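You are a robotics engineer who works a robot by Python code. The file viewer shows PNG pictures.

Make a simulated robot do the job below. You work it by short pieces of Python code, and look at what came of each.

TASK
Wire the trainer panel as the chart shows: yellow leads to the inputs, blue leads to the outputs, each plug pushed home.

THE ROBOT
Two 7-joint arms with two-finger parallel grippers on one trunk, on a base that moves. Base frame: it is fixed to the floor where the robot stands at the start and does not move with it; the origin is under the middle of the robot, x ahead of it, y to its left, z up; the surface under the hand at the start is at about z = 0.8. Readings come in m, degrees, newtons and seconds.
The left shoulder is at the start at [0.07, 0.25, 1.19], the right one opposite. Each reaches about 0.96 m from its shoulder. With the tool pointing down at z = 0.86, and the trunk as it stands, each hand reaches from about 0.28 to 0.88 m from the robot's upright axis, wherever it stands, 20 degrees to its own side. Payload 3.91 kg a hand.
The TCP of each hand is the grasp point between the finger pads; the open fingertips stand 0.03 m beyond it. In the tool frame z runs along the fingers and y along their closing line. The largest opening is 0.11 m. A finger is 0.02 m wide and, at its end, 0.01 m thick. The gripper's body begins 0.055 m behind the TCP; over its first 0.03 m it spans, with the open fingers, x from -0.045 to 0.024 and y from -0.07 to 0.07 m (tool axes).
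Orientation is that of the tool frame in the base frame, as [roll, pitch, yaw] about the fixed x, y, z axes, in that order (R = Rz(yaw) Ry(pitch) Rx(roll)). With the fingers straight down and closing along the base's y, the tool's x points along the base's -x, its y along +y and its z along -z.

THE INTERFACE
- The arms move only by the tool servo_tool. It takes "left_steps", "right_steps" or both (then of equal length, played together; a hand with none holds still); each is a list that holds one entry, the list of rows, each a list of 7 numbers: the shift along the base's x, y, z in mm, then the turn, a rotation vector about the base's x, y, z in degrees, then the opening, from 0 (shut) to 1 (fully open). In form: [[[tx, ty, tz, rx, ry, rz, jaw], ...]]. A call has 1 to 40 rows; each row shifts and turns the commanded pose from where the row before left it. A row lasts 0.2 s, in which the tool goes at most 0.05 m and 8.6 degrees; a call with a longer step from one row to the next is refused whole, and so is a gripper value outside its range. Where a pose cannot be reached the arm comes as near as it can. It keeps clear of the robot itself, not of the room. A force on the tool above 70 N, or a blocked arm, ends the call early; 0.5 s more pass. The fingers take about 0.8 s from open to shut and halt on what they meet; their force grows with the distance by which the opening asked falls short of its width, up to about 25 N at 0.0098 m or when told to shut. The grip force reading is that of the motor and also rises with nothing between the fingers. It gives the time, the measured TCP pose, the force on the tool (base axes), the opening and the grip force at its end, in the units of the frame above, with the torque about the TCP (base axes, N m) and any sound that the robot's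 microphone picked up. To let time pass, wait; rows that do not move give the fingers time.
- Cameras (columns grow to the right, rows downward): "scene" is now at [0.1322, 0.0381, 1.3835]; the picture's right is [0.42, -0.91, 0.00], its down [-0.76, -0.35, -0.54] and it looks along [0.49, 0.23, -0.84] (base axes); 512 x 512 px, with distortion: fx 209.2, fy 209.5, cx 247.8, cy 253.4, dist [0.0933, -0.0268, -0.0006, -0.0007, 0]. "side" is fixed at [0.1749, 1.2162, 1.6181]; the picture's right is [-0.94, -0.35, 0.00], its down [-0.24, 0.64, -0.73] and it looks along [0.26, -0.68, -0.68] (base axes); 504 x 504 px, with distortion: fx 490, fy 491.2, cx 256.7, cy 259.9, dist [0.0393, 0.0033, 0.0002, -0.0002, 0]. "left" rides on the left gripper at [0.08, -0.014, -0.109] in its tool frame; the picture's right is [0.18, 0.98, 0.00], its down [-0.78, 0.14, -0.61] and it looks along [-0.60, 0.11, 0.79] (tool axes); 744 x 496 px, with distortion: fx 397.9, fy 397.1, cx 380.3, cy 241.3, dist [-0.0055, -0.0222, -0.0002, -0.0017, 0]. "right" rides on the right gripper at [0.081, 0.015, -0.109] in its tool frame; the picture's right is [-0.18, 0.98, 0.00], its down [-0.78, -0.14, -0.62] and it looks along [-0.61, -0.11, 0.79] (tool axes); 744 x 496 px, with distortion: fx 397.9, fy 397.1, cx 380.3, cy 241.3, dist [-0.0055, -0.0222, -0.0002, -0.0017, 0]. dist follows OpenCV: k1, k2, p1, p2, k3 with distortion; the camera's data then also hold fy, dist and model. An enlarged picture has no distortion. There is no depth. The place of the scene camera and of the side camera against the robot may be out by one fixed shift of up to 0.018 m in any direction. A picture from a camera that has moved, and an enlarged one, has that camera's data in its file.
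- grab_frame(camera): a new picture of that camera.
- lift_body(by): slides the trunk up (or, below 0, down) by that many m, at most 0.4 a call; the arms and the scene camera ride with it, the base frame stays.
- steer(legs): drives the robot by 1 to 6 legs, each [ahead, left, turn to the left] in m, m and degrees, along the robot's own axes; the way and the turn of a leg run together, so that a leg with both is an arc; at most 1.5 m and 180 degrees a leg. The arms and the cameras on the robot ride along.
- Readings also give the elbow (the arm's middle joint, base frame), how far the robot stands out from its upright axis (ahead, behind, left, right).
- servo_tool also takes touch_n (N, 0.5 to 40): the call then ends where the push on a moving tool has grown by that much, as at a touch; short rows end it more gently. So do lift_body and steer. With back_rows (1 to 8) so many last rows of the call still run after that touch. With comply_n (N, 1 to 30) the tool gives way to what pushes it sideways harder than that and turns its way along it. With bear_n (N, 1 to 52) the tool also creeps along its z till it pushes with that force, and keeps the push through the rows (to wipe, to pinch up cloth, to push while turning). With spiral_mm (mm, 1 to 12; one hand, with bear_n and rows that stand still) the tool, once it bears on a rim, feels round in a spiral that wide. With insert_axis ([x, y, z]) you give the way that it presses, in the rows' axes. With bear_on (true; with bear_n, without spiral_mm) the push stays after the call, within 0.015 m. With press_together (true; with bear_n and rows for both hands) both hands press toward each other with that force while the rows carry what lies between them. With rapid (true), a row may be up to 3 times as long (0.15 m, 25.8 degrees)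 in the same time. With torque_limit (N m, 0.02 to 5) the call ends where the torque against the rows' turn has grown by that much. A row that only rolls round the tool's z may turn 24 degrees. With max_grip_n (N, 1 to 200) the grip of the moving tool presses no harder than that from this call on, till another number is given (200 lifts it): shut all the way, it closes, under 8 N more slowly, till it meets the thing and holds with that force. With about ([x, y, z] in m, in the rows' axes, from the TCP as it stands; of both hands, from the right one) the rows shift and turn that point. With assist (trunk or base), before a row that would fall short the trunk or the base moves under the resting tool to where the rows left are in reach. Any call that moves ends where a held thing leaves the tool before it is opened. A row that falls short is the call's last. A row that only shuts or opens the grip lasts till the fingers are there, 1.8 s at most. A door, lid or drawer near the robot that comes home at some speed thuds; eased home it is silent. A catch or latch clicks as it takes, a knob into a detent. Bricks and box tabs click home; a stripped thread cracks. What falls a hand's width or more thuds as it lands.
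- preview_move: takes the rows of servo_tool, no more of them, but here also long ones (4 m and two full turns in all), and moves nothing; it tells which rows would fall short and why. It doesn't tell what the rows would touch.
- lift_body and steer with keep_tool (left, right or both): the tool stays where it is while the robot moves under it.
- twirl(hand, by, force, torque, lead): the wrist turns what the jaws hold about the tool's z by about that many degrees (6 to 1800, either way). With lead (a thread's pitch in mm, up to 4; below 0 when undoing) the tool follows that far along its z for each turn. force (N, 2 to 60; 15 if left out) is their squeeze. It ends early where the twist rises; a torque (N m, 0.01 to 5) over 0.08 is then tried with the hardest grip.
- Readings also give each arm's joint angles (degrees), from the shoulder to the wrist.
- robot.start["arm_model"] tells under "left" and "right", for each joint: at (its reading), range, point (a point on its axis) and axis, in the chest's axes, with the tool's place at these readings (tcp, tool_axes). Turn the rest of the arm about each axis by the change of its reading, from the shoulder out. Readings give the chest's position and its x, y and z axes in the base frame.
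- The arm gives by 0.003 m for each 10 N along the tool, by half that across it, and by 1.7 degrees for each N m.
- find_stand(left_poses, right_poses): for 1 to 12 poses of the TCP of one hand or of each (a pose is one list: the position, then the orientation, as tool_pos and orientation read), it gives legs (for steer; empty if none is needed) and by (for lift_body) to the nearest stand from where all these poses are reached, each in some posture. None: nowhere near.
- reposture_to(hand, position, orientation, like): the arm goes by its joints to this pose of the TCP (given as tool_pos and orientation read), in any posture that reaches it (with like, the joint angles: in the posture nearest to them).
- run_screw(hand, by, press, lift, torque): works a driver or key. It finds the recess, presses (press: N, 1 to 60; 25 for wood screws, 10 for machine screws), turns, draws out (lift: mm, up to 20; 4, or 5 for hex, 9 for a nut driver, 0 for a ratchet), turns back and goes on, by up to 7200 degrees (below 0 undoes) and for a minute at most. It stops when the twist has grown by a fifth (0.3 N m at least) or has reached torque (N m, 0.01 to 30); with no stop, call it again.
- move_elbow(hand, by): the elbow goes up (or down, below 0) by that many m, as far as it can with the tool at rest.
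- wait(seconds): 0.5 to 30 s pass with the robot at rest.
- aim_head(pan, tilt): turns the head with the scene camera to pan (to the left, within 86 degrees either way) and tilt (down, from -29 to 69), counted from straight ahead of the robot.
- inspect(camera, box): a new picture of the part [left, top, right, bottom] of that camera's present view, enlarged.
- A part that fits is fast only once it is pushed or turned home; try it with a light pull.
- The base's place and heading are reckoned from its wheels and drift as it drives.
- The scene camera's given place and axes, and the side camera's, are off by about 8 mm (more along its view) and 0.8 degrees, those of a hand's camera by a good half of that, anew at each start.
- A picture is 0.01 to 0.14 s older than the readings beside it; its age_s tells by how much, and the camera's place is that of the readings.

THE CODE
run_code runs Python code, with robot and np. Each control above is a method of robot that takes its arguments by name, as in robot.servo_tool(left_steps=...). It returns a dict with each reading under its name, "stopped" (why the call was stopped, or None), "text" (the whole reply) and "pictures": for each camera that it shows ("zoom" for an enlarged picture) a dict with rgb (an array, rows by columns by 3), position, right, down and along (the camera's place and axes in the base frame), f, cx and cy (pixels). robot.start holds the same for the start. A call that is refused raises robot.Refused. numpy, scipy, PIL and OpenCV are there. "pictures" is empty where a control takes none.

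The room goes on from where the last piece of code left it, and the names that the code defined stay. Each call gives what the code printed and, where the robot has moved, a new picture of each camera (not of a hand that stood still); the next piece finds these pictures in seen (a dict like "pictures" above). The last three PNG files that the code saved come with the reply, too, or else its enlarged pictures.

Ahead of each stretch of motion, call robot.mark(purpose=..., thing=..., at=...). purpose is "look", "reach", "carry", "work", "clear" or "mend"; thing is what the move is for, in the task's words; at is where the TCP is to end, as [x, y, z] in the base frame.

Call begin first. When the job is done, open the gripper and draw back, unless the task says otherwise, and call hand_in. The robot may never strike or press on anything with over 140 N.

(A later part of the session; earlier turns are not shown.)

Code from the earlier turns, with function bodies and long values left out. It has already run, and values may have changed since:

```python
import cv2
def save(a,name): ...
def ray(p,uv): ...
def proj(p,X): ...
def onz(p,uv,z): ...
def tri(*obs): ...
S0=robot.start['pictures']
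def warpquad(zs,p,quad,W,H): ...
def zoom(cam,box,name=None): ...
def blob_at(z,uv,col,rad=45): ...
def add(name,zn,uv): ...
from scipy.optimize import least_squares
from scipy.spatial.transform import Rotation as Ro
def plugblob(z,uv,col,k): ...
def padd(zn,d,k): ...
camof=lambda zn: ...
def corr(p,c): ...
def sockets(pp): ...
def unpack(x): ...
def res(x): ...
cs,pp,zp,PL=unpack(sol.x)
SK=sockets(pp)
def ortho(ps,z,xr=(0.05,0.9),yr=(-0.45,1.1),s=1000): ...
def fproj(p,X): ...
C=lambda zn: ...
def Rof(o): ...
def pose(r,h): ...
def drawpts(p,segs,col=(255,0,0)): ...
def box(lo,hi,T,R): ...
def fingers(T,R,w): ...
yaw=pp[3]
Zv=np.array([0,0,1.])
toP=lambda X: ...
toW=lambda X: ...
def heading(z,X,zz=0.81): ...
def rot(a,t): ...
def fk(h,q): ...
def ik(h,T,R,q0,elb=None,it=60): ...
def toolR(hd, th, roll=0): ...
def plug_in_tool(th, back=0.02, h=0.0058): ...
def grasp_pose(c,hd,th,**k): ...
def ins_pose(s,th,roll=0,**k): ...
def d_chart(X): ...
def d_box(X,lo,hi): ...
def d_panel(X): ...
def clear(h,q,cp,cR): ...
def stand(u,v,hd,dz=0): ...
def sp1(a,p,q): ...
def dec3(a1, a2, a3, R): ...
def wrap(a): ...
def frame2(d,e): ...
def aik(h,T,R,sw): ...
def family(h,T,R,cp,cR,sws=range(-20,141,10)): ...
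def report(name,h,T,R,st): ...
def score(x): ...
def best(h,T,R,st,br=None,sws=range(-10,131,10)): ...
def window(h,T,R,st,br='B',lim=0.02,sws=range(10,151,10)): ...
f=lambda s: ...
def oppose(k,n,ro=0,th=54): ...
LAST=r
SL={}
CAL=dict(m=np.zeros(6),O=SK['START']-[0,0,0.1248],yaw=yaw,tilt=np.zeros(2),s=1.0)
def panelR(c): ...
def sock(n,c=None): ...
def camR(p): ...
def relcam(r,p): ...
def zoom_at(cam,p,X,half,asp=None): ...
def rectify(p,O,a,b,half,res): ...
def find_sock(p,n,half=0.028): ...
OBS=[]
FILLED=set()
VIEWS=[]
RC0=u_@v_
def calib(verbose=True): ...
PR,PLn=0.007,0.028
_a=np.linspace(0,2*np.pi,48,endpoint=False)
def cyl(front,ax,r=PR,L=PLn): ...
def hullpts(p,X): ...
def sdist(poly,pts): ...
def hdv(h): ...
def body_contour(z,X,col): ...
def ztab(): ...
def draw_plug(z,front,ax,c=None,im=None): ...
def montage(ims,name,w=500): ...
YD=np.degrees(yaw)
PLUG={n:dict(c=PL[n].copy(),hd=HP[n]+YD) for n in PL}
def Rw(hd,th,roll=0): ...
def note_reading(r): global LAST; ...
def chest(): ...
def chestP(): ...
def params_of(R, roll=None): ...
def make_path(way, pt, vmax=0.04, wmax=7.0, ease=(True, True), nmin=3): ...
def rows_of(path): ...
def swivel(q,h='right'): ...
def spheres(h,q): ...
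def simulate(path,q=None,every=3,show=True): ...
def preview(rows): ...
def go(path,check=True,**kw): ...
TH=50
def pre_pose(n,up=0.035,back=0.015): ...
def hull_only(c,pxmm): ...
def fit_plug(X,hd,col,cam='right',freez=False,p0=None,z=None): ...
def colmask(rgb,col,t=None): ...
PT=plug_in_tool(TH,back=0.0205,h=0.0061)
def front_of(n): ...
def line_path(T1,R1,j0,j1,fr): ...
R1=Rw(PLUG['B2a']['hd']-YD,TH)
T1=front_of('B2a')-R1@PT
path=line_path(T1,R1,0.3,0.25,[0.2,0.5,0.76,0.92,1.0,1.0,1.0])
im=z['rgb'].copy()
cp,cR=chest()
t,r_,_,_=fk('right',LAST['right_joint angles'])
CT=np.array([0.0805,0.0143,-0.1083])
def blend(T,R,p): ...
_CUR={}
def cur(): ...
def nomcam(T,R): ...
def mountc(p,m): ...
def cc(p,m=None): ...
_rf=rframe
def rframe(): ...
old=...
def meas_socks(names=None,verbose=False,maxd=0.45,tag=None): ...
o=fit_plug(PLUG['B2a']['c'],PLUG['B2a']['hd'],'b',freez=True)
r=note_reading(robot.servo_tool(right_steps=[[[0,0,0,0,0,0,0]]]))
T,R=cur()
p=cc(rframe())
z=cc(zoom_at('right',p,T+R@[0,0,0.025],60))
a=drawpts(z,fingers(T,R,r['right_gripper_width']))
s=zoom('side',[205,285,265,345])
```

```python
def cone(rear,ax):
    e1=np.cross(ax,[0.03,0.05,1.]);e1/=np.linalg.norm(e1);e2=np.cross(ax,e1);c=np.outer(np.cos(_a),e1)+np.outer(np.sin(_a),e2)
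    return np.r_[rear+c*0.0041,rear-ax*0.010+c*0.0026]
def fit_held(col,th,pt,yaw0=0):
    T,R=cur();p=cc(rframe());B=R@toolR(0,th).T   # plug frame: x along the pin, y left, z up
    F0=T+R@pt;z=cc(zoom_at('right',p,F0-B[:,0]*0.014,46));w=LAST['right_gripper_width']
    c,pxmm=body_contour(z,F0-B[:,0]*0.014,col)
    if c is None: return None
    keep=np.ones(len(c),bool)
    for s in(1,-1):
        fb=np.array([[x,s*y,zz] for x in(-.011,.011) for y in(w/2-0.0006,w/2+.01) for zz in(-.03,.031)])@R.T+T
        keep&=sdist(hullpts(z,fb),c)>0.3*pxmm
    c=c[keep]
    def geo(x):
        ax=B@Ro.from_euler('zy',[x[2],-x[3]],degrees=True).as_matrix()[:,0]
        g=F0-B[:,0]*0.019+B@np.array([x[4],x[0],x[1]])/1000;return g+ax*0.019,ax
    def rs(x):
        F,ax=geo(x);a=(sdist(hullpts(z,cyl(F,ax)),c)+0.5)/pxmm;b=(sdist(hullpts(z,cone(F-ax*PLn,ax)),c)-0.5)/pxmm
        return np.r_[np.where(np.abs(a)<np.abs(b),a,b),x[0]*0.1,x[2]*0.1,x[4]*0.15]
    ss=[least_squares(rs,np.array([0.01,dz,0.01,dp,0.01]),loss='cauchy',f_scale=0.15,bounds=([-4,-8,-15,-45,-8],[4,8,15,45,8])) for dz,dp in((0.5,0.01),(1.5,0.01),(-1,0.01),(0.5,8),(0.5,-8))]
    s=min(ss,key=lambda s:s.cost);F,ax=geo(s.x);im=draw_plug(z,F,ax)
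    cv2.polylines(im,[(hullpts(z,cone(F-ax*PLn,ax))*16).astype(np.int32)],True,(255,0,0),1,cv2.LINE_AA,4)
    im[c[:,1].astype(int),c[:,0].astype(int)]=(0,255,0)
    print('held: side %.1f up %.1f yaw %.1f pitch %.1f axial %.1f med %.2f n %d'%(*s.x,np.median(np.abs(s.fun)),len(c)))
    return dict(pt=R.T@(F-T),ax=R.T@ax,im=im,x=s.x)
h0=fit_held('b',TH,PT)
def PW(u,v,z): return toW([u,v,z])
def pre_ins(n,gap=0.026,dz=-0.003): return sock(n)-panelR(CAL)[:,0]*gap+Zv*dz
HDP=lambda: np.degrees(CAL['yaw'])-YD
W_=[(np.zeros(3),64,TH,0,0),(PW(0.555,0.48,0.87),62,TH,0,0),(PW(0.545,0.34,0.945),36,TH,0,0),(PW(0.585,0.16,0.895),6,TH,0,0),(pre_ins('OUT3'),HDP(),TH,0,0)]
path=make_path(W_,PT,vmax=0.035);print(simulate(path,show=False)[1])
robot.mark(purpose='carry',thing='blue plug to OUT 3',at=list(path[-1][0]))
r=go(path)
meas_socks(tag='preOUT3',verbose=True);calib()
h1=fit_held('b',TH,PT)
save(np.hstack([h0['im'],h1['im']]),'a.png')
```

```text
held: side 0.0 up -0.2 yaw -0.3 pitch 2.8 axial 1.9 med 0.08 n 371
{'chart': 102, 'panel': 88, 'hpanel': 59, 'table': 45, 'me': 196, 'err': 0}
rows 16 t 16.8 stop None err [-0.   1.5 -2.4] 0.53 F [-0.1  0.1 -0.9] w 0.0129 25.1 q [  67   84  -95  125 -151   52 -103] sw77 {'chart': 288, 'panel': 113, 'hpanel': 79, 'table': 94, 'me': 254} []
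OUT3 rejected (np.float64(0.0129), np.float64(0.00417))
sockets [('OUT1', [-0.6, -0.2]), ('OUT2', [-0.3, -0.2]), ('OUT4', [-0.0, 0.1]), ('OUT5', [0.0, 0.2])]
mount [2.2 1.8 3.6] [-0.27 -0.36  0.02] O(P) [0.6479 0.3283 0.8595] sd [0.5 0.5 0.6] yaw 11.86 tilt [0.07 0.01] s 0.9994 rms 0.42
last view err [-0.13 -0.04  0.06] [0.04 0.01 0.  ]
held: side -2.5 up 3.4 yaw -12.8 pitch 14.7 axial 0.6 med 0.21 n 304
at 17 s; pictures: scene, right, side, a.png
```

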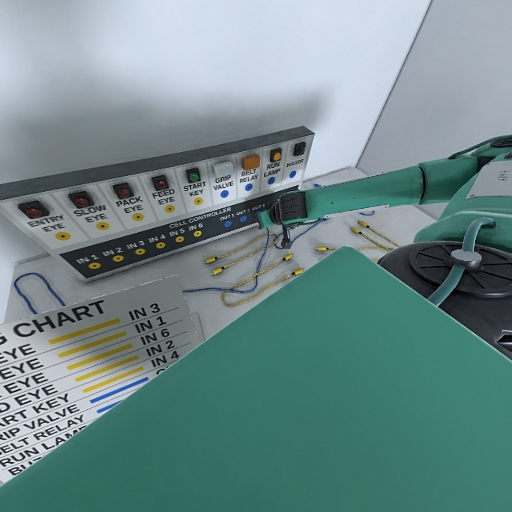

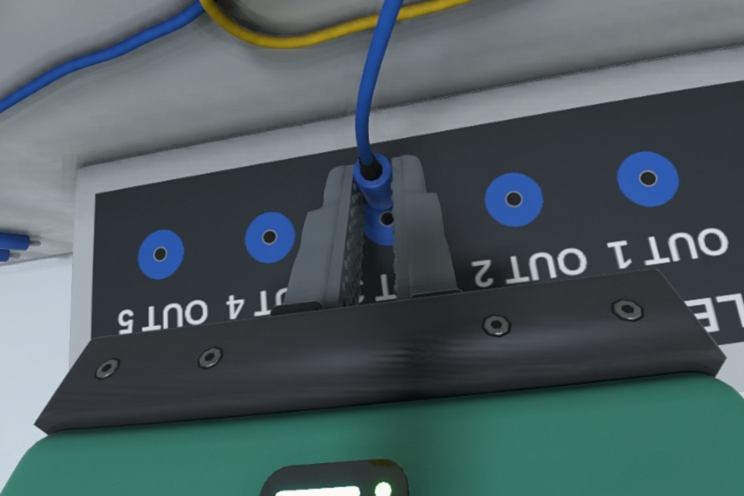

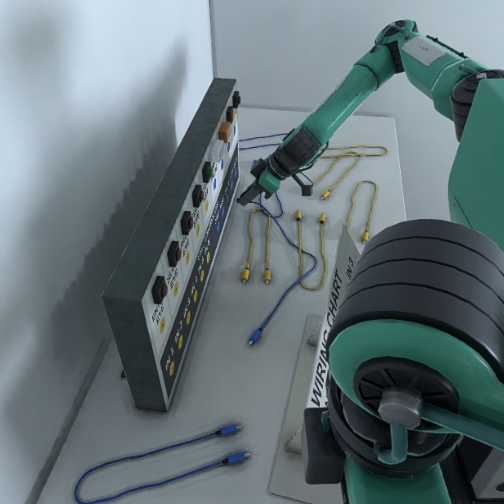

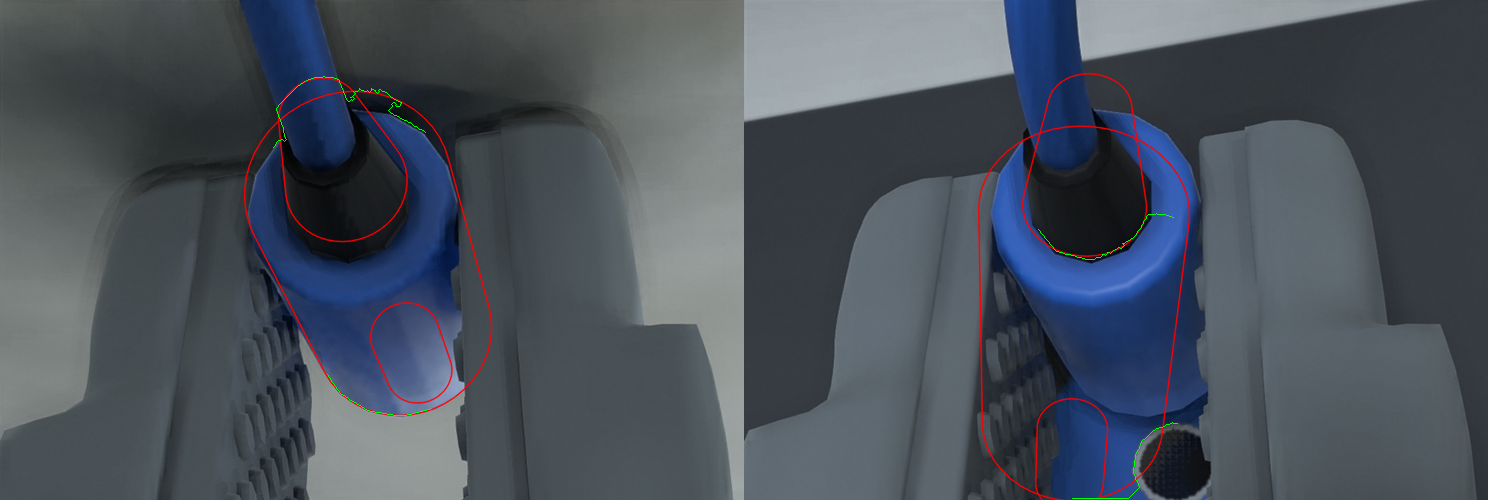

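```python
_Rold=Ro.from_euler('z',CAL['yaw']-yaw).as_matrix();_Oold=SK['START']-[0,0,0.1248]
def fixcam(z,cam):
    q=corr(z,cs[cam]);Rd=Ro.from_euler('z',CAL['yaw']-yaw).as_matrix()
    q['position']=CAL['O']+Rd@(q['position']-_Oold)
    for k in('right','down','along'): q[k]=Rd@q[k]
    return q
def side_zoom(X,half=42):
    p=fixcam(S0['side'],'side');return fixcam(zoom_at('side',p,X,half),'side')
def held_front(col,th,pt):
    # height of the plug's axis at its front, from the front top edge seen between the fingers
    T,R=cur();p=cc(rframe());B=R@toolR(0,th).T;F0=T+R@pt
    z=cc(zoom_at('right',p,F0-B[:,0]*0.014,46));g=cv2.GaussianBlur(z['rgb'].astype(np.float32),(0,0),1.0)
    ups=np.arange(-4,5,0.05)/1000;ang=np.radians(np.arange(-28,20,2.));sc=[]
    for u in ups:
        v=[]
        for rr in(0.0066,0.0071):
            X=F0-B[:,0]*0.0004+B[:,2]*u+rr*(np.outer(np.cos(ang),B[:,2])+np.outer(np.sin(ang),B[:,1]))
            q=fproj(z,X).astype(np.float32);v.append(cv2.remap(g,q[None,:,0],q[None,:,1],cv2.INTER_LINEAR)[0])
        sc.append(np.linalg.norm(v[0]-v[1],axis=1).mean())
    u=ups[np.argmax(sc)];return u,max(sc),z,F0+B[:,2]*u,B[:,0]
u,sc,z,F,ax=held_front('b',TH,PT);print(u,sc)
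a=draw_plug(z,F,ax);cv2.polylines(a,[(hullpts(z,cone(F-ax*PLn,ax))*16).astype(np.int32)],True,(255,0,0),1,cv2.LINE_AA,4)
def mark_sock(z,im,n):
    Rp=panelR(CAL);c=sock(n)+0.0035*(np.outer(np.cos(_a),Rp[:,1])+np.outer(np.sin(_a),Rp[:,2]))
    cv2.polylines(im,[(fproj(z,c)*16).astype(np.int32)],True,(0,255,0),1,cv2.LINE_AA,4);return im
mark_sock(z,a,'OUT3')
s=side_zoom(F,25);b=mark_sock(s,draw_plug(s,F,ax),'OUT3');mark_sock(s,b,'OUT2');mark_sock(s,b,'OUT1')
save(np.hstack([a,b[:500],s['rgb'][:500]]),'a.png')
print((F-sock('OUT3'))@panelR(CAL),ax@panelR(CAL))
```

```text
0.001349999999999981 59.012432
[-0.0259  0.0017 -0.004 ] [ 1.     -0.0078  0.0001]
at 17 s; pictures: a.png
```

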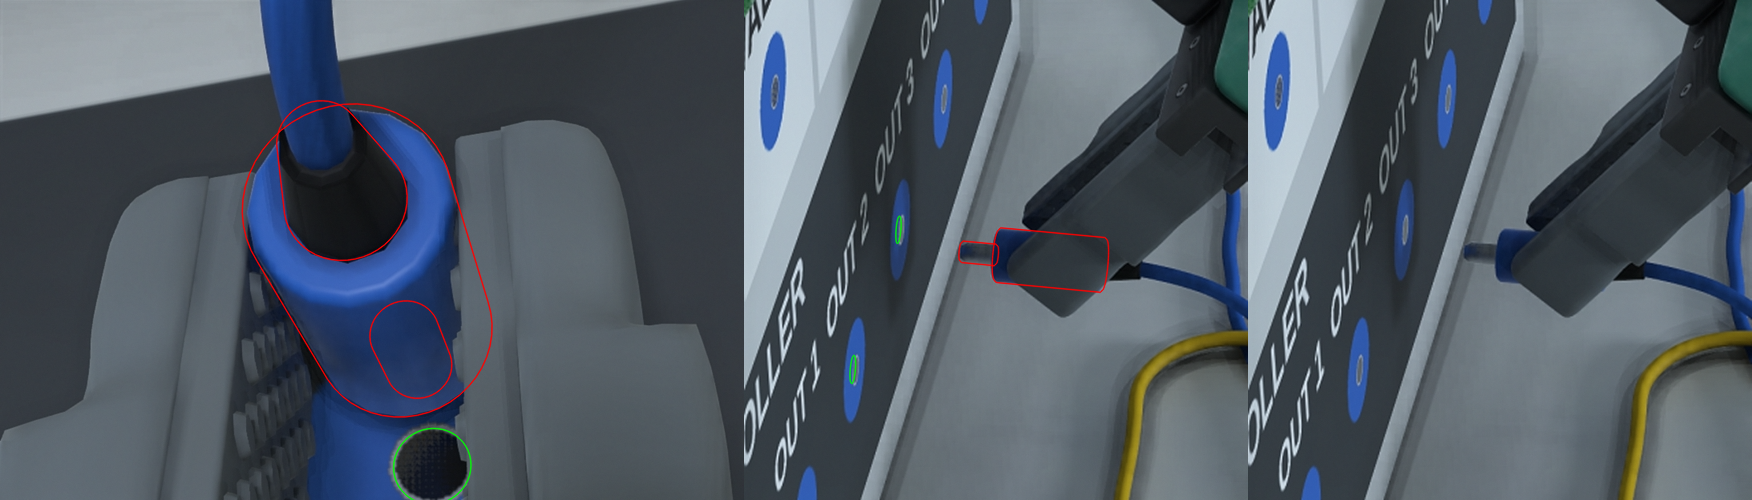

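```python
HELD={}
def set_held(F,ax):
    T,R=cur();HELD.update(pt=R.T@(F-T),ax=R.T@ax)
set_held(F,ax)
def plug_state(n):
    T,R=cur();Rp=panelR(CAL);return (T+R@HELD['pt']-sock(n))@Rp*1000,(R@HELD['ax'])@Rp
def insert_path(n,over=0.003):
    T,R=cur();Rp=panelR(CAL);a=R@HELD['ax'];rv=np.cross(a,Rp[:,0]);R1=Ro.from_rotvec(rv).as_matrix()@R
    e=(T+R@HELD['pt']-sock(n))@Rp;path=[(T,R,0)];g1=-0.0125
    k=max(3,int(np.ceil(np.linalg.norm(e-[g1,0,0])/0.005)))
    for i in range(1,k+1):
        s=i/k;sl=min(1,s*k/(k-1) if k>3 else s*1.15);X=np.array([e[0]+(g1-e[0])*s,e[1]*(1-sl),e[2]*(1-sl)]);Ri=Ro.from_rotvec(rv*sl).as_matrix()@R
        path.append((sock(n)+Rp@X-Ri@HELD['pt'],Ri,0))
    m=int(np.ceil((over-g1)/0.002))
    for x in np.linspace(g1,over,m+1)[1:]: path.append((sock(n)+Rp@[x,0,0]-R1@HELD['pt'],R1,0))
    return path
path=insert_path('OUT3')
robot.mark(purpose='work',thing='push the blue plug home in OUT 3',at=list(path[-1][0]))
r=go(path,touch_n=14);print(plug_state('OUT3'));print(r['text'][:900])
T,R=cur();s=side_zoom(sock('OUT3'),25);b=draw_plug(s,T+R@HELD['pt'],R@HELD['ax'])
u,sc,z,F,ax=held_front('b',TH,PT);print(u,sc)
save(np.hstack([z['rgb'],b[:500],s['rgb'][:500]]),'a.png')
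```

```text
rows 11 t 19.4 stop None err [-3.  -1.4  0.8] 0.64 F [-9.8 -0.9 -0.4] w 0.0129 25.1 q [  68   82  -94  121 -146   51 -107] sw78 {'chart': 297, 'panel': 87, 'hpanel': 54, 'table': 100, 'me': 252} ['heard: snap']
(array([-0.4311, -0.7729,  0.4809]), array([ 0.9999,  0.0007, -0.0111]))
clock: 19.4
left_tool_pos: [0.1556, 1.0482, 1.2513]
left_orientation: [-180.0, -0.1, -158.2]
left_ft_force: [-0.1, 0.3, -0.3]
left_moment: [-0.02, -0.03, -0.01]
left_gripper_width: 0.1103
left_finger_force: 0.0
left_joint angles: [-2.6, 119.3, 20.6, 106.9, 123.2, -96.3, 25.0]
left_elbow: [-0.2126, 1.051, 1.3907]
right_tool_pos: [0.5769, 0.2471, 0.8821]
right_orientation: [179.6, 39.4, -168.3]
right_ft_force: [-9.4, -2.9, -0.4]
right_moment: [-0.04, 0.22, -0.01]
right_gripper_width: 0.0129
right_finger_force: 25.1
right_joint angles: [68.3, 81.5, -93.6, 120.8, -146.3, 50.9, -107.3]
right_elbow: [0.2856, -0.0822, 1.1629]
right joints allow a turn about the tool's z of: [280.0, -70.0]
trunk travel left (down, up): [-0.625, 0.315]
robot x, y, heading: [-0.0825, 0.4627, 21.6]
stands out: [0.561, 0.29, 0.68, 0.716]
chest position: [-0.082, 0.4632, 1.1888]
chest axes: [[0.9287, 0.3709, -0.0012]
0.0011999999999999815 60.03781
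at 19 s; pictures: scene, right, side, a.png
```

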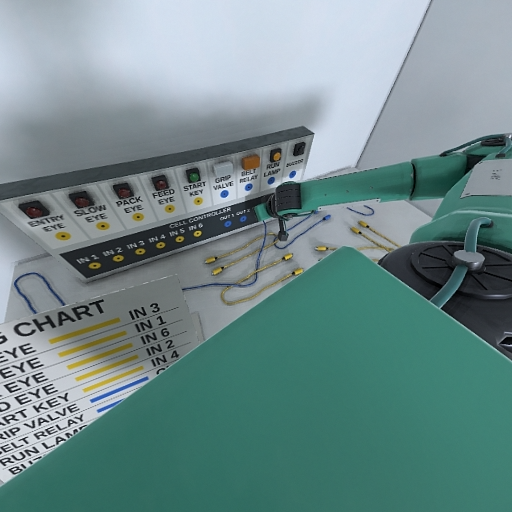

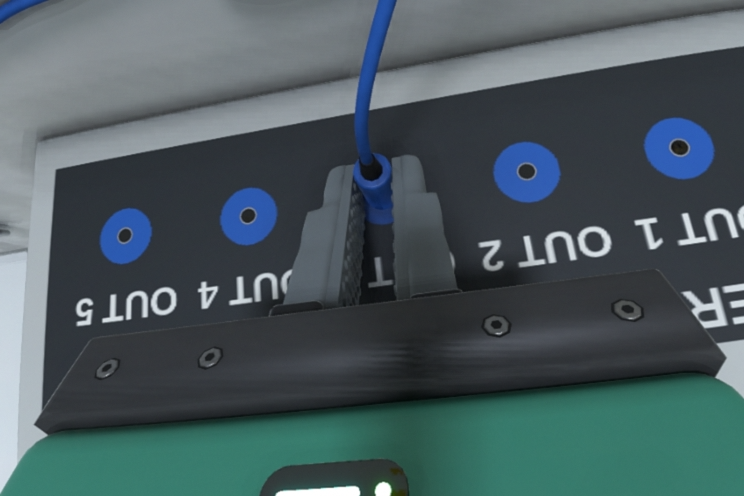

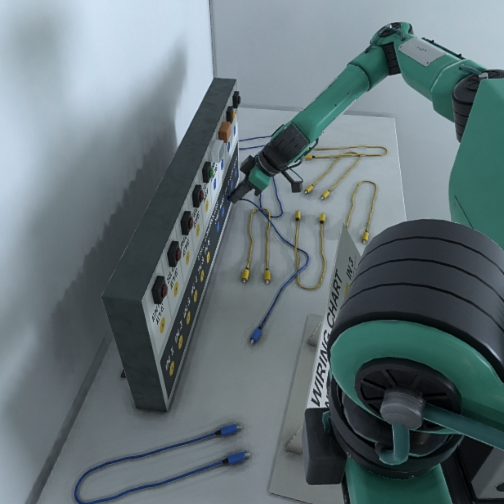

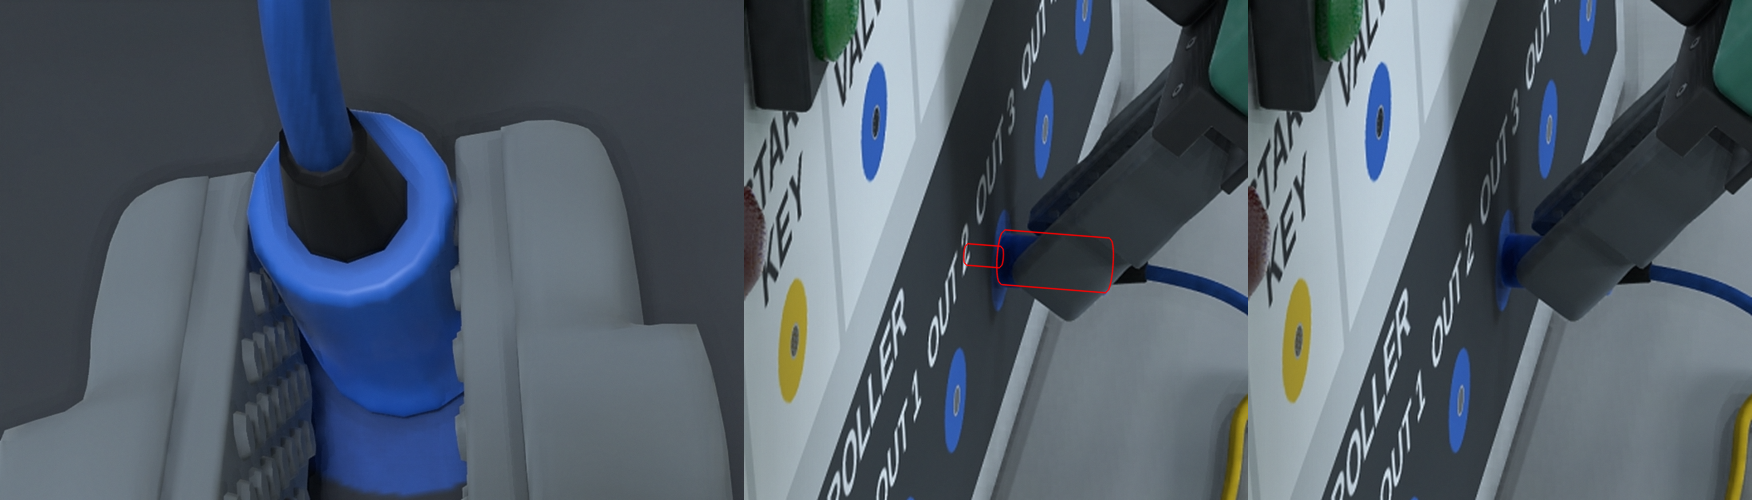

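```python
def Fm(r):
    f=r.get('right_mean force',r['right_ft_force']);return np.array(f)@panelR(CAL)
N=lambda: panelR(CAL)[:,0]
def shift_rows(d,n=1,jaw=0,still=0): return [[*(float(v) for v in np.array(d)*1000/n),0,0,0,jaw]]*n+[[0,0,0,0,0,0,jaw]]*still
robot.mark(purpose='work',thing='light pull on the blue plug in OUT 3',at=list(cur()[0]))
r=note_reading(robot.servo_tool(right_steps=[shift_rows(-N()*0.0016,1,0,2)]));f=Fm(r);print(f,plug_state('OUT3')[0])
if f[0]<0.5:
    d=(3.0-f[0])/3.2/1000
    r=note_reading(robot.servo_tool(right_steps=[shift_rows(-N()*d,2,0,3)]));print(d,Fm(r),plug_state('OUT3')[0],[l for l in r['text'].split('\n') if 'heard' in l])
save(side_zoom(sock('OUT3'),25)['rgb'],'a.png')
```

```text
[-6.3013 -0.1789  0.1092] [-0.4258 -0.8157  0.4826]
0.002906646155945176 [ 0.1297 -0.1586  1.3002] [-1.4168 -1.2068 -0.1629] []
at 21 s; pictures: scene, side, a.png
```

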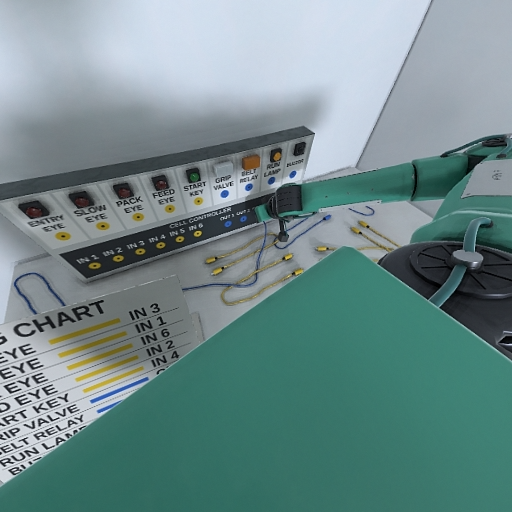

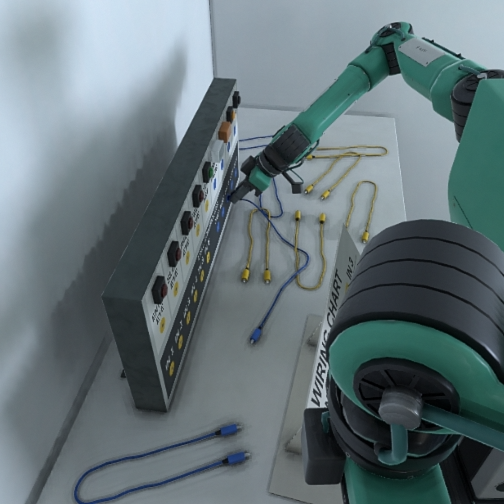

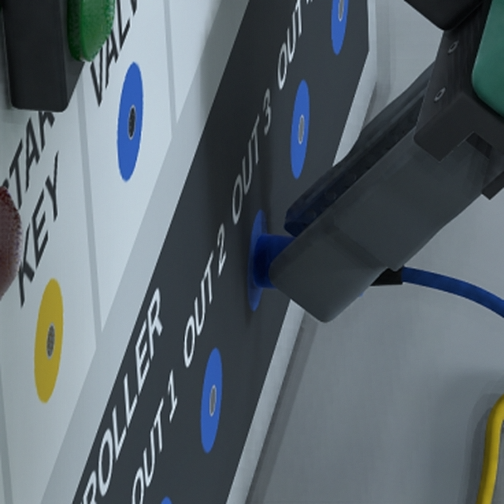

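```python
s0=side_zoom(sock('OUT3'),25)['rgb']
r=note_reading(robot.servo_tool(right_steps=[shift_rows(-N()*0.0015,1,0,3)]));print(Fm(r),plug_state('OUT3')[0],[l for l in r['text'].split('\n') if 'heard' in l])
save(np.hstack([s0,side_zoom(sock('OUT3'),25)['rgb']]),'a.png')
```

```text
[ 6.3278 -0.3271  0.1813] [-1.3854 -0.8679  0.0043] []
at 22 s; pictures: scene, side, a.png
```

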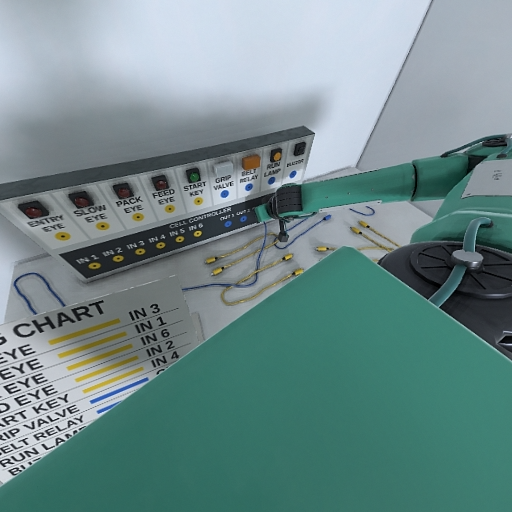

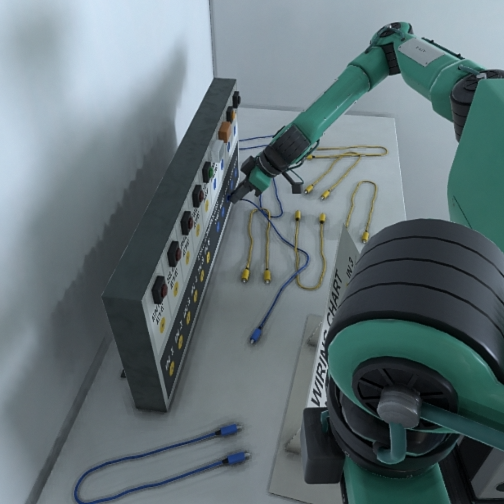

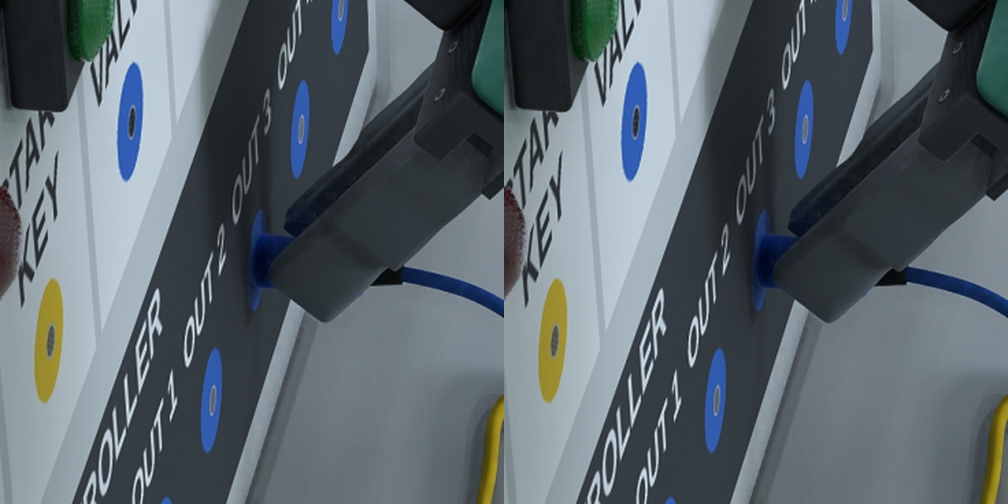

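```python
FILLED.add('OUT3')
def postures(T,R,sws=range(50,141,15)):
    cp,cR=chest();st=chestP()
    for sw in sws: print(sw,[(q.round(0).astype(int).tolist(),int(1000*min(v for k,v in clear('right',q,*st).items() if k in('chart','panel','me')))) for q in aik('right',cR.T@(T-cp),cR.T@R,sw)])
def plugpt(): T,R=cur();return T+R@PT
JO=0.26
p0=plugpt();hd1=PLUG['Y1a']['hd']-YD
W_=[(p0,0,TH,0,JO),(p0-N()*0.03+Zv*0.03,3,TH,0,JO),(PW(0.575,0.24,0.91),50,TH,0,JO),(pre_pose('Y1a'),hd1,TH,0,JO)]
path=make_path(W_,PT);print(simulate(path)[1]);print(preview(rows_of(path)))
postures(*path[-1][:2])
for n in('Y2a','Y3a','Y4a','Y5a','B3a'):
    print(n);R1=Rw(PLUG[n]['hd']-YD,TH);postures(front_of(n)-R1@PT,R1,(60,75,90,110))
```

```text
0 [0.614 0.123 0.881] [  68   81  -94  121 -148   51 -106] sw78 e0.000 {'chart': 296, 'panel': 87, 'hpanel': 54, 'table': 95, 'me': 252}
3 [0.567 0.129 0.92 ] [  70   90  -93  130 -142   47 -118] sw78 e0.000 {'chart': 295, 'panel': 132, 'hpanel': 82, 'table': 134, 'me': 256}
6 [0.554 0.171 0.93 ] [  71   90  -92  130 -127   38 -145] sw79 e0.000 {'chart': 275, 'panel': 130, 'hpanel': 82, 'table': 145, 'me': 256}
9 [0.554 0.218 0.933] [  75   85  -93  126 -104   36 -172] sw81 e0.027 {'chart': 254, 'panel': 100, 'hpanel': 65, 'table': 149, 'me': 255}
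12 [0.557 0.265 0.909] [  73   77  -94  120  -85   38 -172] sw82 e0.188 {'chart': 237, 'panel': 59, 'hpanel': 57, 'table': 130, 'me': 248}
15 [0.565 0.307 0.868] [  39   63  -54  110  -86   57 -172] sw100 e0.288 {'chart': 239, 'panel': 20, 'hpanel': 39, 'table': 83, 'me': 228}
16 [0.567 0.311 0.863] [  33   60  -47  109  -88   61 -172] sw105 e0.296 {'chart': 240, 'panel': 17, 'hpanel': 37, 'table': 78, 'me': 222}
{'chart': 236, 'panel': 17, 'hpanel': 37, 'table': 78, 'me': 222, 'err': 296}
every row is in reach
50 []
65 [([99, 61, -131, 109, 126, -29, -64], 17), ([99, 61, -131, 109, -54, 29, 116], 17)]
80 [([75, 66, -100, 109, 109, -40, -54], 17), ([75, 66, -100, 109, -71, 40, 126], 17)]
95 [([47, 64, -65, 109, 98, -53, -50], 17), ([47, 64, -65, 109, -82, 53, 130], 17)]
110 [([28, 57, -39, 109, 90, -65, -49], 17), ([28, 57, -39, 109, -90, 65, 131], 17)]
125 [([19, 47, -22, 109, 82, -78, -50], 17), ([19, 47, -22, 109, -98, 78, 130], 17)]
140 [([14, 36, -10, 109, 74, -90, -52], 17), ([14, 36, -10, 109, -106, 90, 128], 17)]
Y2a
60 [([97, 52, -137, 119, -107, 92, 3], 96)]
75 [([79, 60, -114, 119, -114, 105, -2], 101)]
90 []
110 []
Y3a
60 [([77, 107, -123, 130, 111, -33, -81], 250), ([77, 107, -123, 130, -69, 33, 99], 250)]
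75 [([104, 116, -141, 130, 101, -47, -75], 238), ([104, 116, -141, 130, -79, 47, 105], 238)]
90 [([-61, 54, 33, 130, 95, -60, -73], 217), ([-61, 54, 33, 130, -85, 60, 107], 217), ([119, 126, -147, 130, 95, -60, -73], 217), ([119, 126, -147, 130, -85, 60, 107], 217)]
110 [([-47, 39, 33, 130, 87, -79, -72], 180), ([-47, 39, 33, 130, -93, 79, 108], 180), ([133, 141, -147, 130, 87, -79, -72], 180), ([133, 141, -147, 130, -93, 79, 108], 180)]
Y4a
60 [([77, 109, -116, 105, 138, -38, -92], 240), ([77, 109, -116, 105, -42, 38, 88], 240)]
75 [([103, 115, -130, 105, 121, -47, -80], 239), ([103, 115, -130, 105, -59, 47, 100], 239)]
90 [([-60, 57, 44, 105, 108, -59, -74], 225), ([-60, 57, 44, 105, -72, 59, 106], 225), ([120, 123, -136, 105, 108, -59, -74], 225), ([120, 123, -136, 105, -72, 59, 106], 225)]
110 [([-43, 46, 44, 105, 95, -75, -70], 199), ([-43, 46, 44, 105, -85, 75, 110], 199), ([137, 134, -136, 105, 95, -75, -70], 199), ([137, 134, -136, 105, -85, 75, 110], 199)]
Y5a
60 [([83, 114, -120, 94, 139, -24, -68], 241), ([83, 114, -120, 94, -41, 24, 112], 241)]
75 [([102, 120, -127, 94, 116, -33, -54], 231), ([102, 120, -127, 94, -64, 33, 126], 231)]
90 [([-63, 53, 51, 94, 102, -44, -48], 218), ([-63, 53, 51, 94, -78, 44, 132], 218), ([117, 127, -129, 94, 102, -44, -48], 218), ([117, 127, -129, 94, -78, 44, 132], 218)]
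110 [([-46, 44, 53, 94, 88, -59, -46], 197), ([-46, 44, 53, 94, -92, 59, 134], 197), ([134, 136, -127, 94, 88, -59, -46], 197), ([134, 136, -127, 94, -92, 59, 134], 197)]
B3a
60 [([101, 74, -138, 95, 49, -71, 125], 22), ([101, 74, -138, 95, -131, 71, -55], 22)]
75 [([59, 79, -86, 95, 41, -79, 117], 22), ([59, 79, -86, 95, -139, 79, -63], 22)]
90 [([20, 73, -37, 95, 33, -86, 108], 22), ([20, 73, -37, 95, -147, 86, -72], 22)]
110 [([5, 60, -10, 95, 20, -93, 94], 22), ([5, 60, -10, 95, -160, 93, -86], 22)]
at 22 s; pictures: scene, side
```

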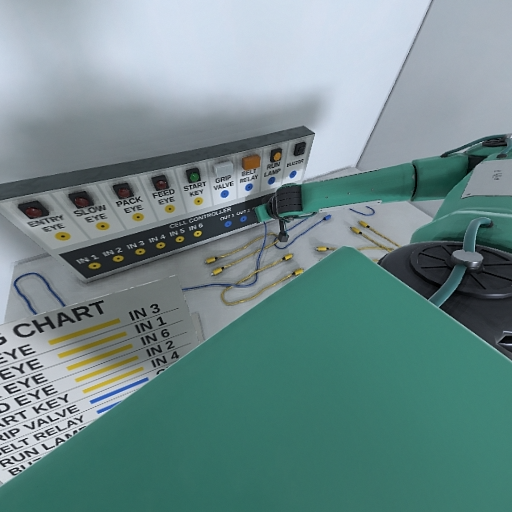

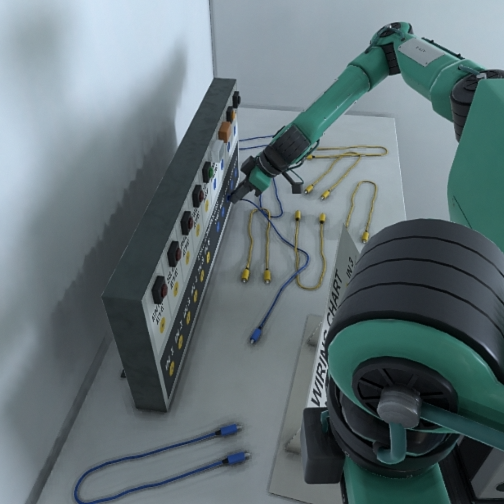

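```python
s1=side_zoom(PW(0.47,0.28,0.8),62);s2=side_zoom(PW(0.45,0.25,0.8),30)
save(np.hstack([s1['rgb'],s2['rgb']]),'a.png')
def upd(n,cam='side'):
    p=fixcam(S0['side'],'side') if cam=='side' else None
    o=fit_plug(PLUG[n]['c'],PLUG[n]['hd'],n[0].lower(),cam,p0=p)
    print(n,cam,toP(o['c']),round(o['hd']-YD,1),'med',round(o['med'],2),'moved',(toP(o['c']-PLUG[n]['c'])*1000).round(1),round(o['hd']-PLUG[n]['hd'],1));return o
os_=[upd(n) for n in('Y2a','Y2b','Y1a','Y1b','B2b')];montage([o['im'] for o in os_],'b.png')
# wrist angles needed for the plugs that point right, over stands
for st in(stand(0.017,0.471,9.8),stand(0.017,0.471,9.8,0.12),stand(0.017,0.471,-5),stand(0.1,0.471,9.8,0.1),stand(0.017,0.56,0,0.05)):
    print(st[0])
    for c,hd in(([0.461,0.118],-102),([0.398,0.104],-90),([0.43,0.16],-110),([0.46,0.0],-105)):
        T,R=grasp_pose(c,hd,50);o=[x for x in family('right',T,R,*st,sws=range(50,121,5)) if x[1][5]<0 and x[1][6]>0]
        print('  ',c,hd,[(x[0],int(x[1][5]),int(x[1][6])) for x in o][::2])
```

```text
Y2a side [0.464  0.1035 0.8065] -84.0 med 0.26 moved [  1.6 -13.8   1.6] 18.0
Y2b side [0.3986 0.1072 0.8065] -89.1 med 0.25 moved [-0.7  3.9  1.6] 0.9
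Y1a side [0.565  0.3451 0.8065] 89.3 med 0.2 moved [-1.4  0.8  1.5] -1.0
Y1b side [0.5147 0.3409 0.8065] 99.1 med 0.14 moved [-1.2  1.   1.5] -0.1
B2b side [0.5158 0.5154 0.8065] 74.1 med 0.2 moved [-3.3 -5.2  1.5] 15.4
[0.017 0.471 1.19 ]
   [0.461, 0.118] -102 []
   [0.398, 0.104] -90 [(85, -113, 169)]
   [0.43, 0.16] -110 []
   [0.46, 0.0] -105 [(60, -91, 168), (70, -98, 164), (80, -106, 159), (90, -112, 153)]
[0.017 0.471 1.31 ]
   [0.461, 0.118] -102 [(85, -104, 171), (95, -109, 165), (105, -114, 158)]
   [0.398, 0.104] -90 [(80, -102, 171), (90, -107, 164), (100, -111, 155), (110, -114, 146)]
   [0.43, 0.16] -110 []
   [0.46, 0.0] -105 [(60, -85, 170), (70, -92, 165), (80, -98, 159), (90, -103, 153), (100, -107, 146), (110, -111, 138), (120, -113, 129)]
[0.017 0.471 1.19 ]
   [0.461, 0.118] -102 [(80, -107, 170)]
   [0.398, 0.104] -90 [(75, -104, 171), (85, -112, 165)]
   [0.43, 0.16] -110 []
   [0.46, 0.0] -105 [(50, -82, 167), (60, -90, 164), (70, -97, 161), (80, -105, 157), (90, -111, 152)]
[0.1   0.471 1.29 ]
   [0.461, 0.118] -102 []
   [0.398, 0.104] -90 [(90, -111, 171)]
   [0.43, 0.16] -110 []
   [0.46, 0.0] -105 [(70, -96, 170), (80, -101, 163), (90, -106, 156), (100, -111, 147), (110, -114, 138)]
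[0.017 0.56  1.24 ]
   [0.461, 0.118] -102 [(55, -84, 171), (65, -92, 167), (75, -99, 163), (85, -106, 158), (95, -112, 152)]
   [0.398, 0.104] -90 [(55, -86, 170), (65, -93, 165), (75, -99, 158), (85, -105, 151), (95, -110, 143), (105, -114, 134)]
   [0.43, 0.16] -110 [(90, -112, 169)]
   [0.46, 0.0] -105 [(50, -78, 160), (60, -85, 156), (70, -91, 151), (80, -97, 146), (90, -103, 140), (100, -108, 133), (110, -111, 126), (120, -114, 117)]
at 22 s; pictures: a.png, b.png
```

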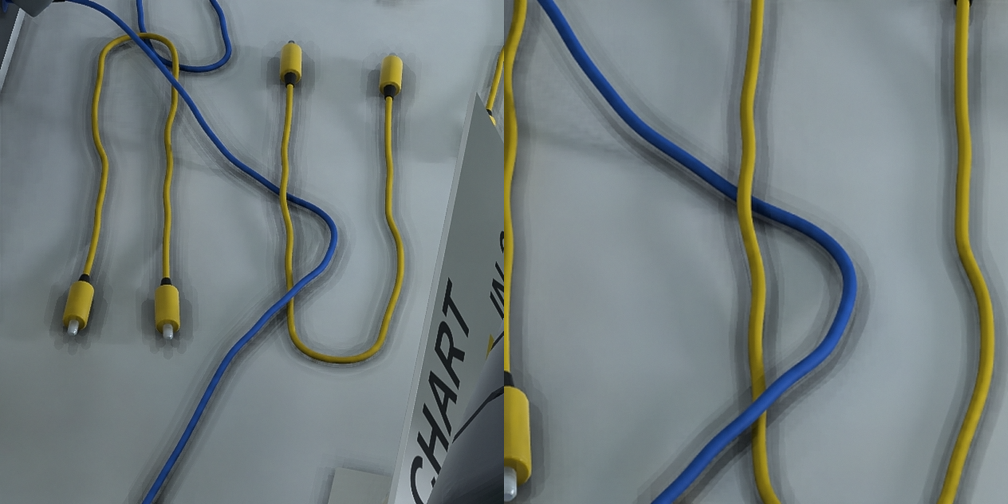

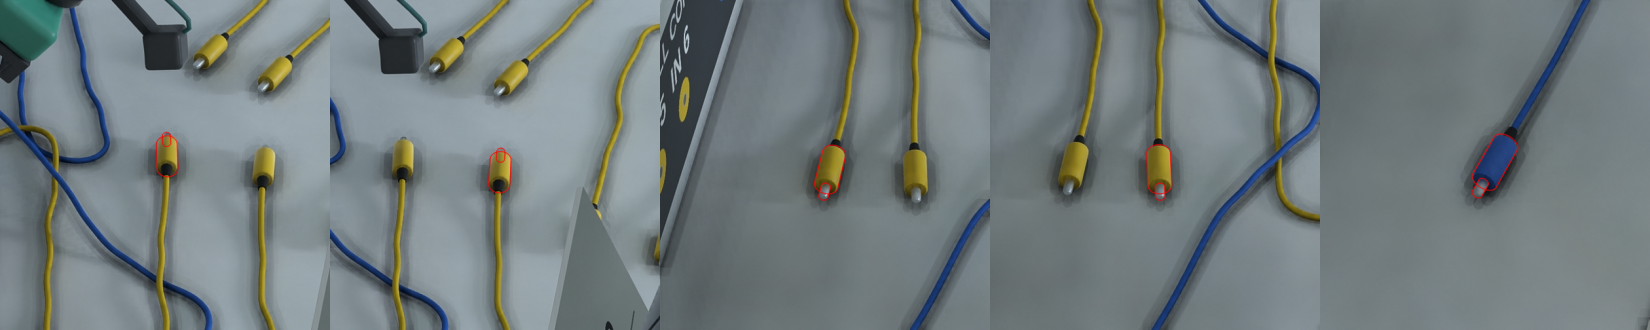

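```python
for n,o in zip(('Y2a','Y2b','Y1a','Y1b','B2b'),os_): PLUG[n]=dict(c=o['c']+toW([0.0008,-0.0005,0]),hd=o['hd'])
ZTAB=0.7995
for n in PLUG: PLUG[n]['c'][2]=ZTAB+PR
def release(n):
    robot.mark(purpose='clear',thing='let go of the plug in '+n,at=list(cur()[0]))
    r=note_reading(robot.servo_tool(right_steps=[[[0,0,0,0,0,0,JO]]]));FILLED.add(n);print('open',r['right_gripper_width'],r['clock'],[l for l in r['text'].split('\n') if 'heard' in l])
p0=plugpt();hd1=PLUG['Y2a']['hd']-YD
W_=[(p0,0,TH,0,JO),(p0-N()*0.03+Zv*0.032,-3,TH,0,JO),(PW(0.53,0.11,0.905),-45,TH,0,JO),(pre_pose('Y2a'),hd1,TH,0,JO)]
path=make_path(W_,PT);qs,w=simulate(path);print(w)
assert w['err']<2
release('OUT3')
path=make_path(W_,PT)
robot.mark(purpose='reach',thing='first plug of the yellow lead for START KEY - IN 4',at=list(path[-1][0]))
r=go(path)
o=upd('Y2a','right');save(np.hstack([o['im'],side_zoom(sock('OUT3'),30)['rgb'][:500]]),'a.png')
```

```text
0 [0.614 0.123 0.881] [  68   81  -94  121 -148   51 -106] sw78 e0.000 {'chart': 296, 'panel': 87, 'hpanel': 54, 'table': 95, 'me': 252}
3 [0.56  0.126 0.92 ] [  69   85  -92  133 -149   65  -96] sw80 e0.000 {'chart': 256, 'panel': 139, 'hpanel': 88, 'table': 134, 'me': 255}
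6 [0.525 0.13  0.927] [  69   80  -91  137 -149   87  -75] sw83 e0.000 {'chart': 208, 'panel': 158, 'hpanel': 110, 'table': 142, 'me': 235}
9 [0.498 0.134 0.926] [  68   73  -90  137 -142  105  -55] sw86 e0.000 {'chart': 172, 'panel': 156, 'hpanel': 116, 'table': 141, 'me': 219}
12 [0.473 0.136 0.894] [  64   68  -89  133 -135  114  -33] sw87 e0.000 {'chart': 154, 'panel': 142, 'hpanel': 130, 'table': 109, 'me': 223}
15 [0.461 0.136 0.865] [  62   65  -92  129 -130  115  -21] sw86 e0.000 {'chart': 159, 'panel': 131, 'hpanel': 132, 'table': 80, 'me': 232}
{'chart': 154, 'panel': 87, 'hpanel': 54, 'table': 80, 'me': 217, 'err': 1}
open 0.0287 23.6 []
rows 15 t 26.9 stop None err [-2.5  1.1  1.4] 0.17 F [ 0.7 -0.4  0.4] w 0.0287 0.0 q [  62   65  -91  130 -130  115  -20] sw86 {'chart': 157, 'panel': 136, 'hpanel': 137, 'table': 82, 'me': 229} []
Y2a right [0.4634 0.1016 0.8065] -85.8 med 0.19 moved [-1.3 -1.4  0. ] -1.8
at 27 s; pictures: scene, right, side, a.png
```

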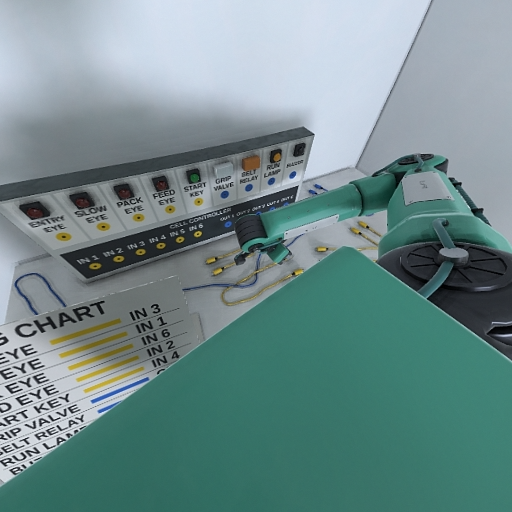

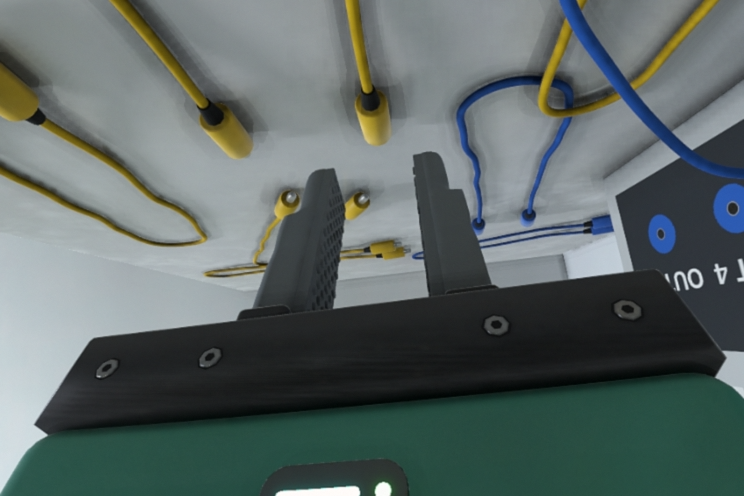

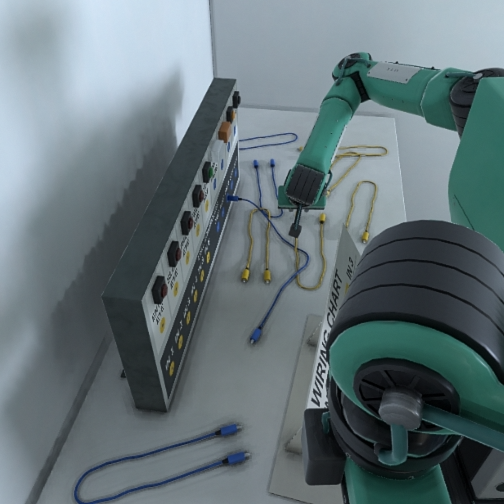

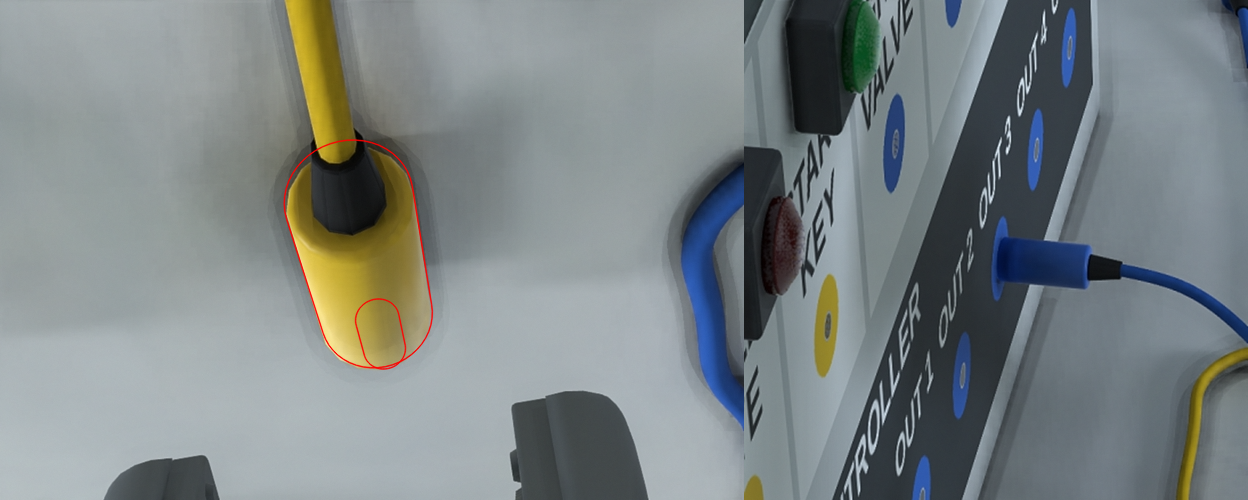

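```python
def grasp(n,o,label,th=None,pt=None,wside=0.5,j0=None,j1=0.24,lat=0.0):
    th=TH if th is None else th;pt=PT if pt is None else pt
    ax=hdv(o['hd']);d=PLUG[n]['c']-o['c'];da=d@ax
    c=o['c']+ax*(da*wside if abs(da)<0.004 else 0);PLUG[n]=dict(c=c,hd=o['hd'])
    R1=Rw(o['hd']-YD,th);T1=front_of(n)-R1@pt+R1[:,1]*lat
    path=line_path(T1,R1,JO if j0 is None else j0,j1,[0.2,0.52,0.8,0.95,1.0])
    path.append((T1,R1,0.0))
    robot.mark(purpose='reach',thing=label,at=list(T1))
    r=go(path);T,R=cur();print('in tool',(R.T@(front_of(n)-T)-pt)*1000)
    assert 0.0105<r['right_gripper_width']<0.0145, 'grip width'
    u,sc,z,F,a=held_front(n[0].lower(),th,pt);print('front up %.2f score %.0f'%(u*1000,sc))
    HELD.update(ref=z['rgb'],u=u);return r
def carry(way,n,label,roll=0,th=None,pt=None,vmax=0.035,hd0=None,dry=False):
    th=TH if th is None else th;pt=PT if pt is None else pt
    h0=params_of(cur()[1])[0] if hd0 is None else hd0
    W_=[(np.zeros(3),h0,th,0,0)]+[(PW(*w[:3]),w[3],th,w[4] if len(w)>4 else 0,0) for w in way]+[(sock(n)-N()*0.026+Rw(0,0,roll)@[0.003,0,0],HDP(),th,roll,0)]
    path=make_path(W_,pt,vmax=vmax);qs,w=simulate(path,show=dry);print(w,len(path))
    if dry: return path
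    assert w['err']<3 and min(w['chart'],w['panel'],w['me'])>10
    robot.mark(purpose='carry',thing=label,at=list(path[-1][0]))
    return go(path)
def check_held(n,th=None,pt=None,name='a.png'):
    th=TH if th is None else th;pt=PT if pt is None else pt
    new=meas_socks(tag='pre'+n)
    if new: calib()
    u,sc,z,F,ax=held_front('x',th,pt);print('front up %.2f (at grasp %.2f) score %.0f'%(u*1000,HELD['u']*1000,sc))
    set_held(F,ax);print('plug',plug_state(n))
    a=mark_sock(z,draw_plug(z,F,ax),n);cv2.polylines(a,[(hullpts(z,cone(F-ax*PLn,ax))*16).astype(np.int32)],True,(255,0,0),1,cv2.LINE_AA,4)
    s=side_zoom(F,25);b=mark_sock(s,draw_plug(s,F,ax),n)
    save(np.hstack([HELD['ref'][:,150:600],a[:,150:600],b[:500]]),name)
grasp('Y2a',o,'first plug of the yellow lead for START KEY - IN 4')
way=[(0.468,0.10,0.87,-82),(0.52,0.24,0.93,-45),(0.585,0.42,0.905,-8,8)]
carry(way,'IN4','yellow plug to IN 4',roll=10)
check_held('IN4')
```

```text
rows 6 t 28.8 stop None err [2.  0.3 0.7] 0.17 F [-0.8  0.2  0.1] w 0.0125 24.7 q [  59   66  -93  125 -133  110  -20] sw84 {'chart': 186, 'panel': 135, 'hpanel': 130, 'table': 46, 'me': 233} []
in tool [ 0.6104 -1.9443  0.366 ]
front up 0.35 score 56
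{'chart': 14, 'panel': 71, 'hpanel': 77, 'table': 46, 'me': 176, 'err': 4} 19
Traceback (most recent call last):
  File "code42", line 33, in <module>
    carry(way,'IN4','yellow plug to IN 4',roll=10)
    ~~~~~^^^^^^^^^^^^^^^^^^^^^^^^^^^^^^^^^^^^^^^^^
  File "code42", line 19, in carry
    assert w['err']<3 and min(w['chart'],w['panel'],w['me'])>10
           ^^^^^^^^^^^^^^^^^^^^^^^^^^^^^^^^^^^^^^^^^^^^^^^^^^^^
AssertionError
at 29 s; pictures: scene, right, side, 211_zoom.png
```

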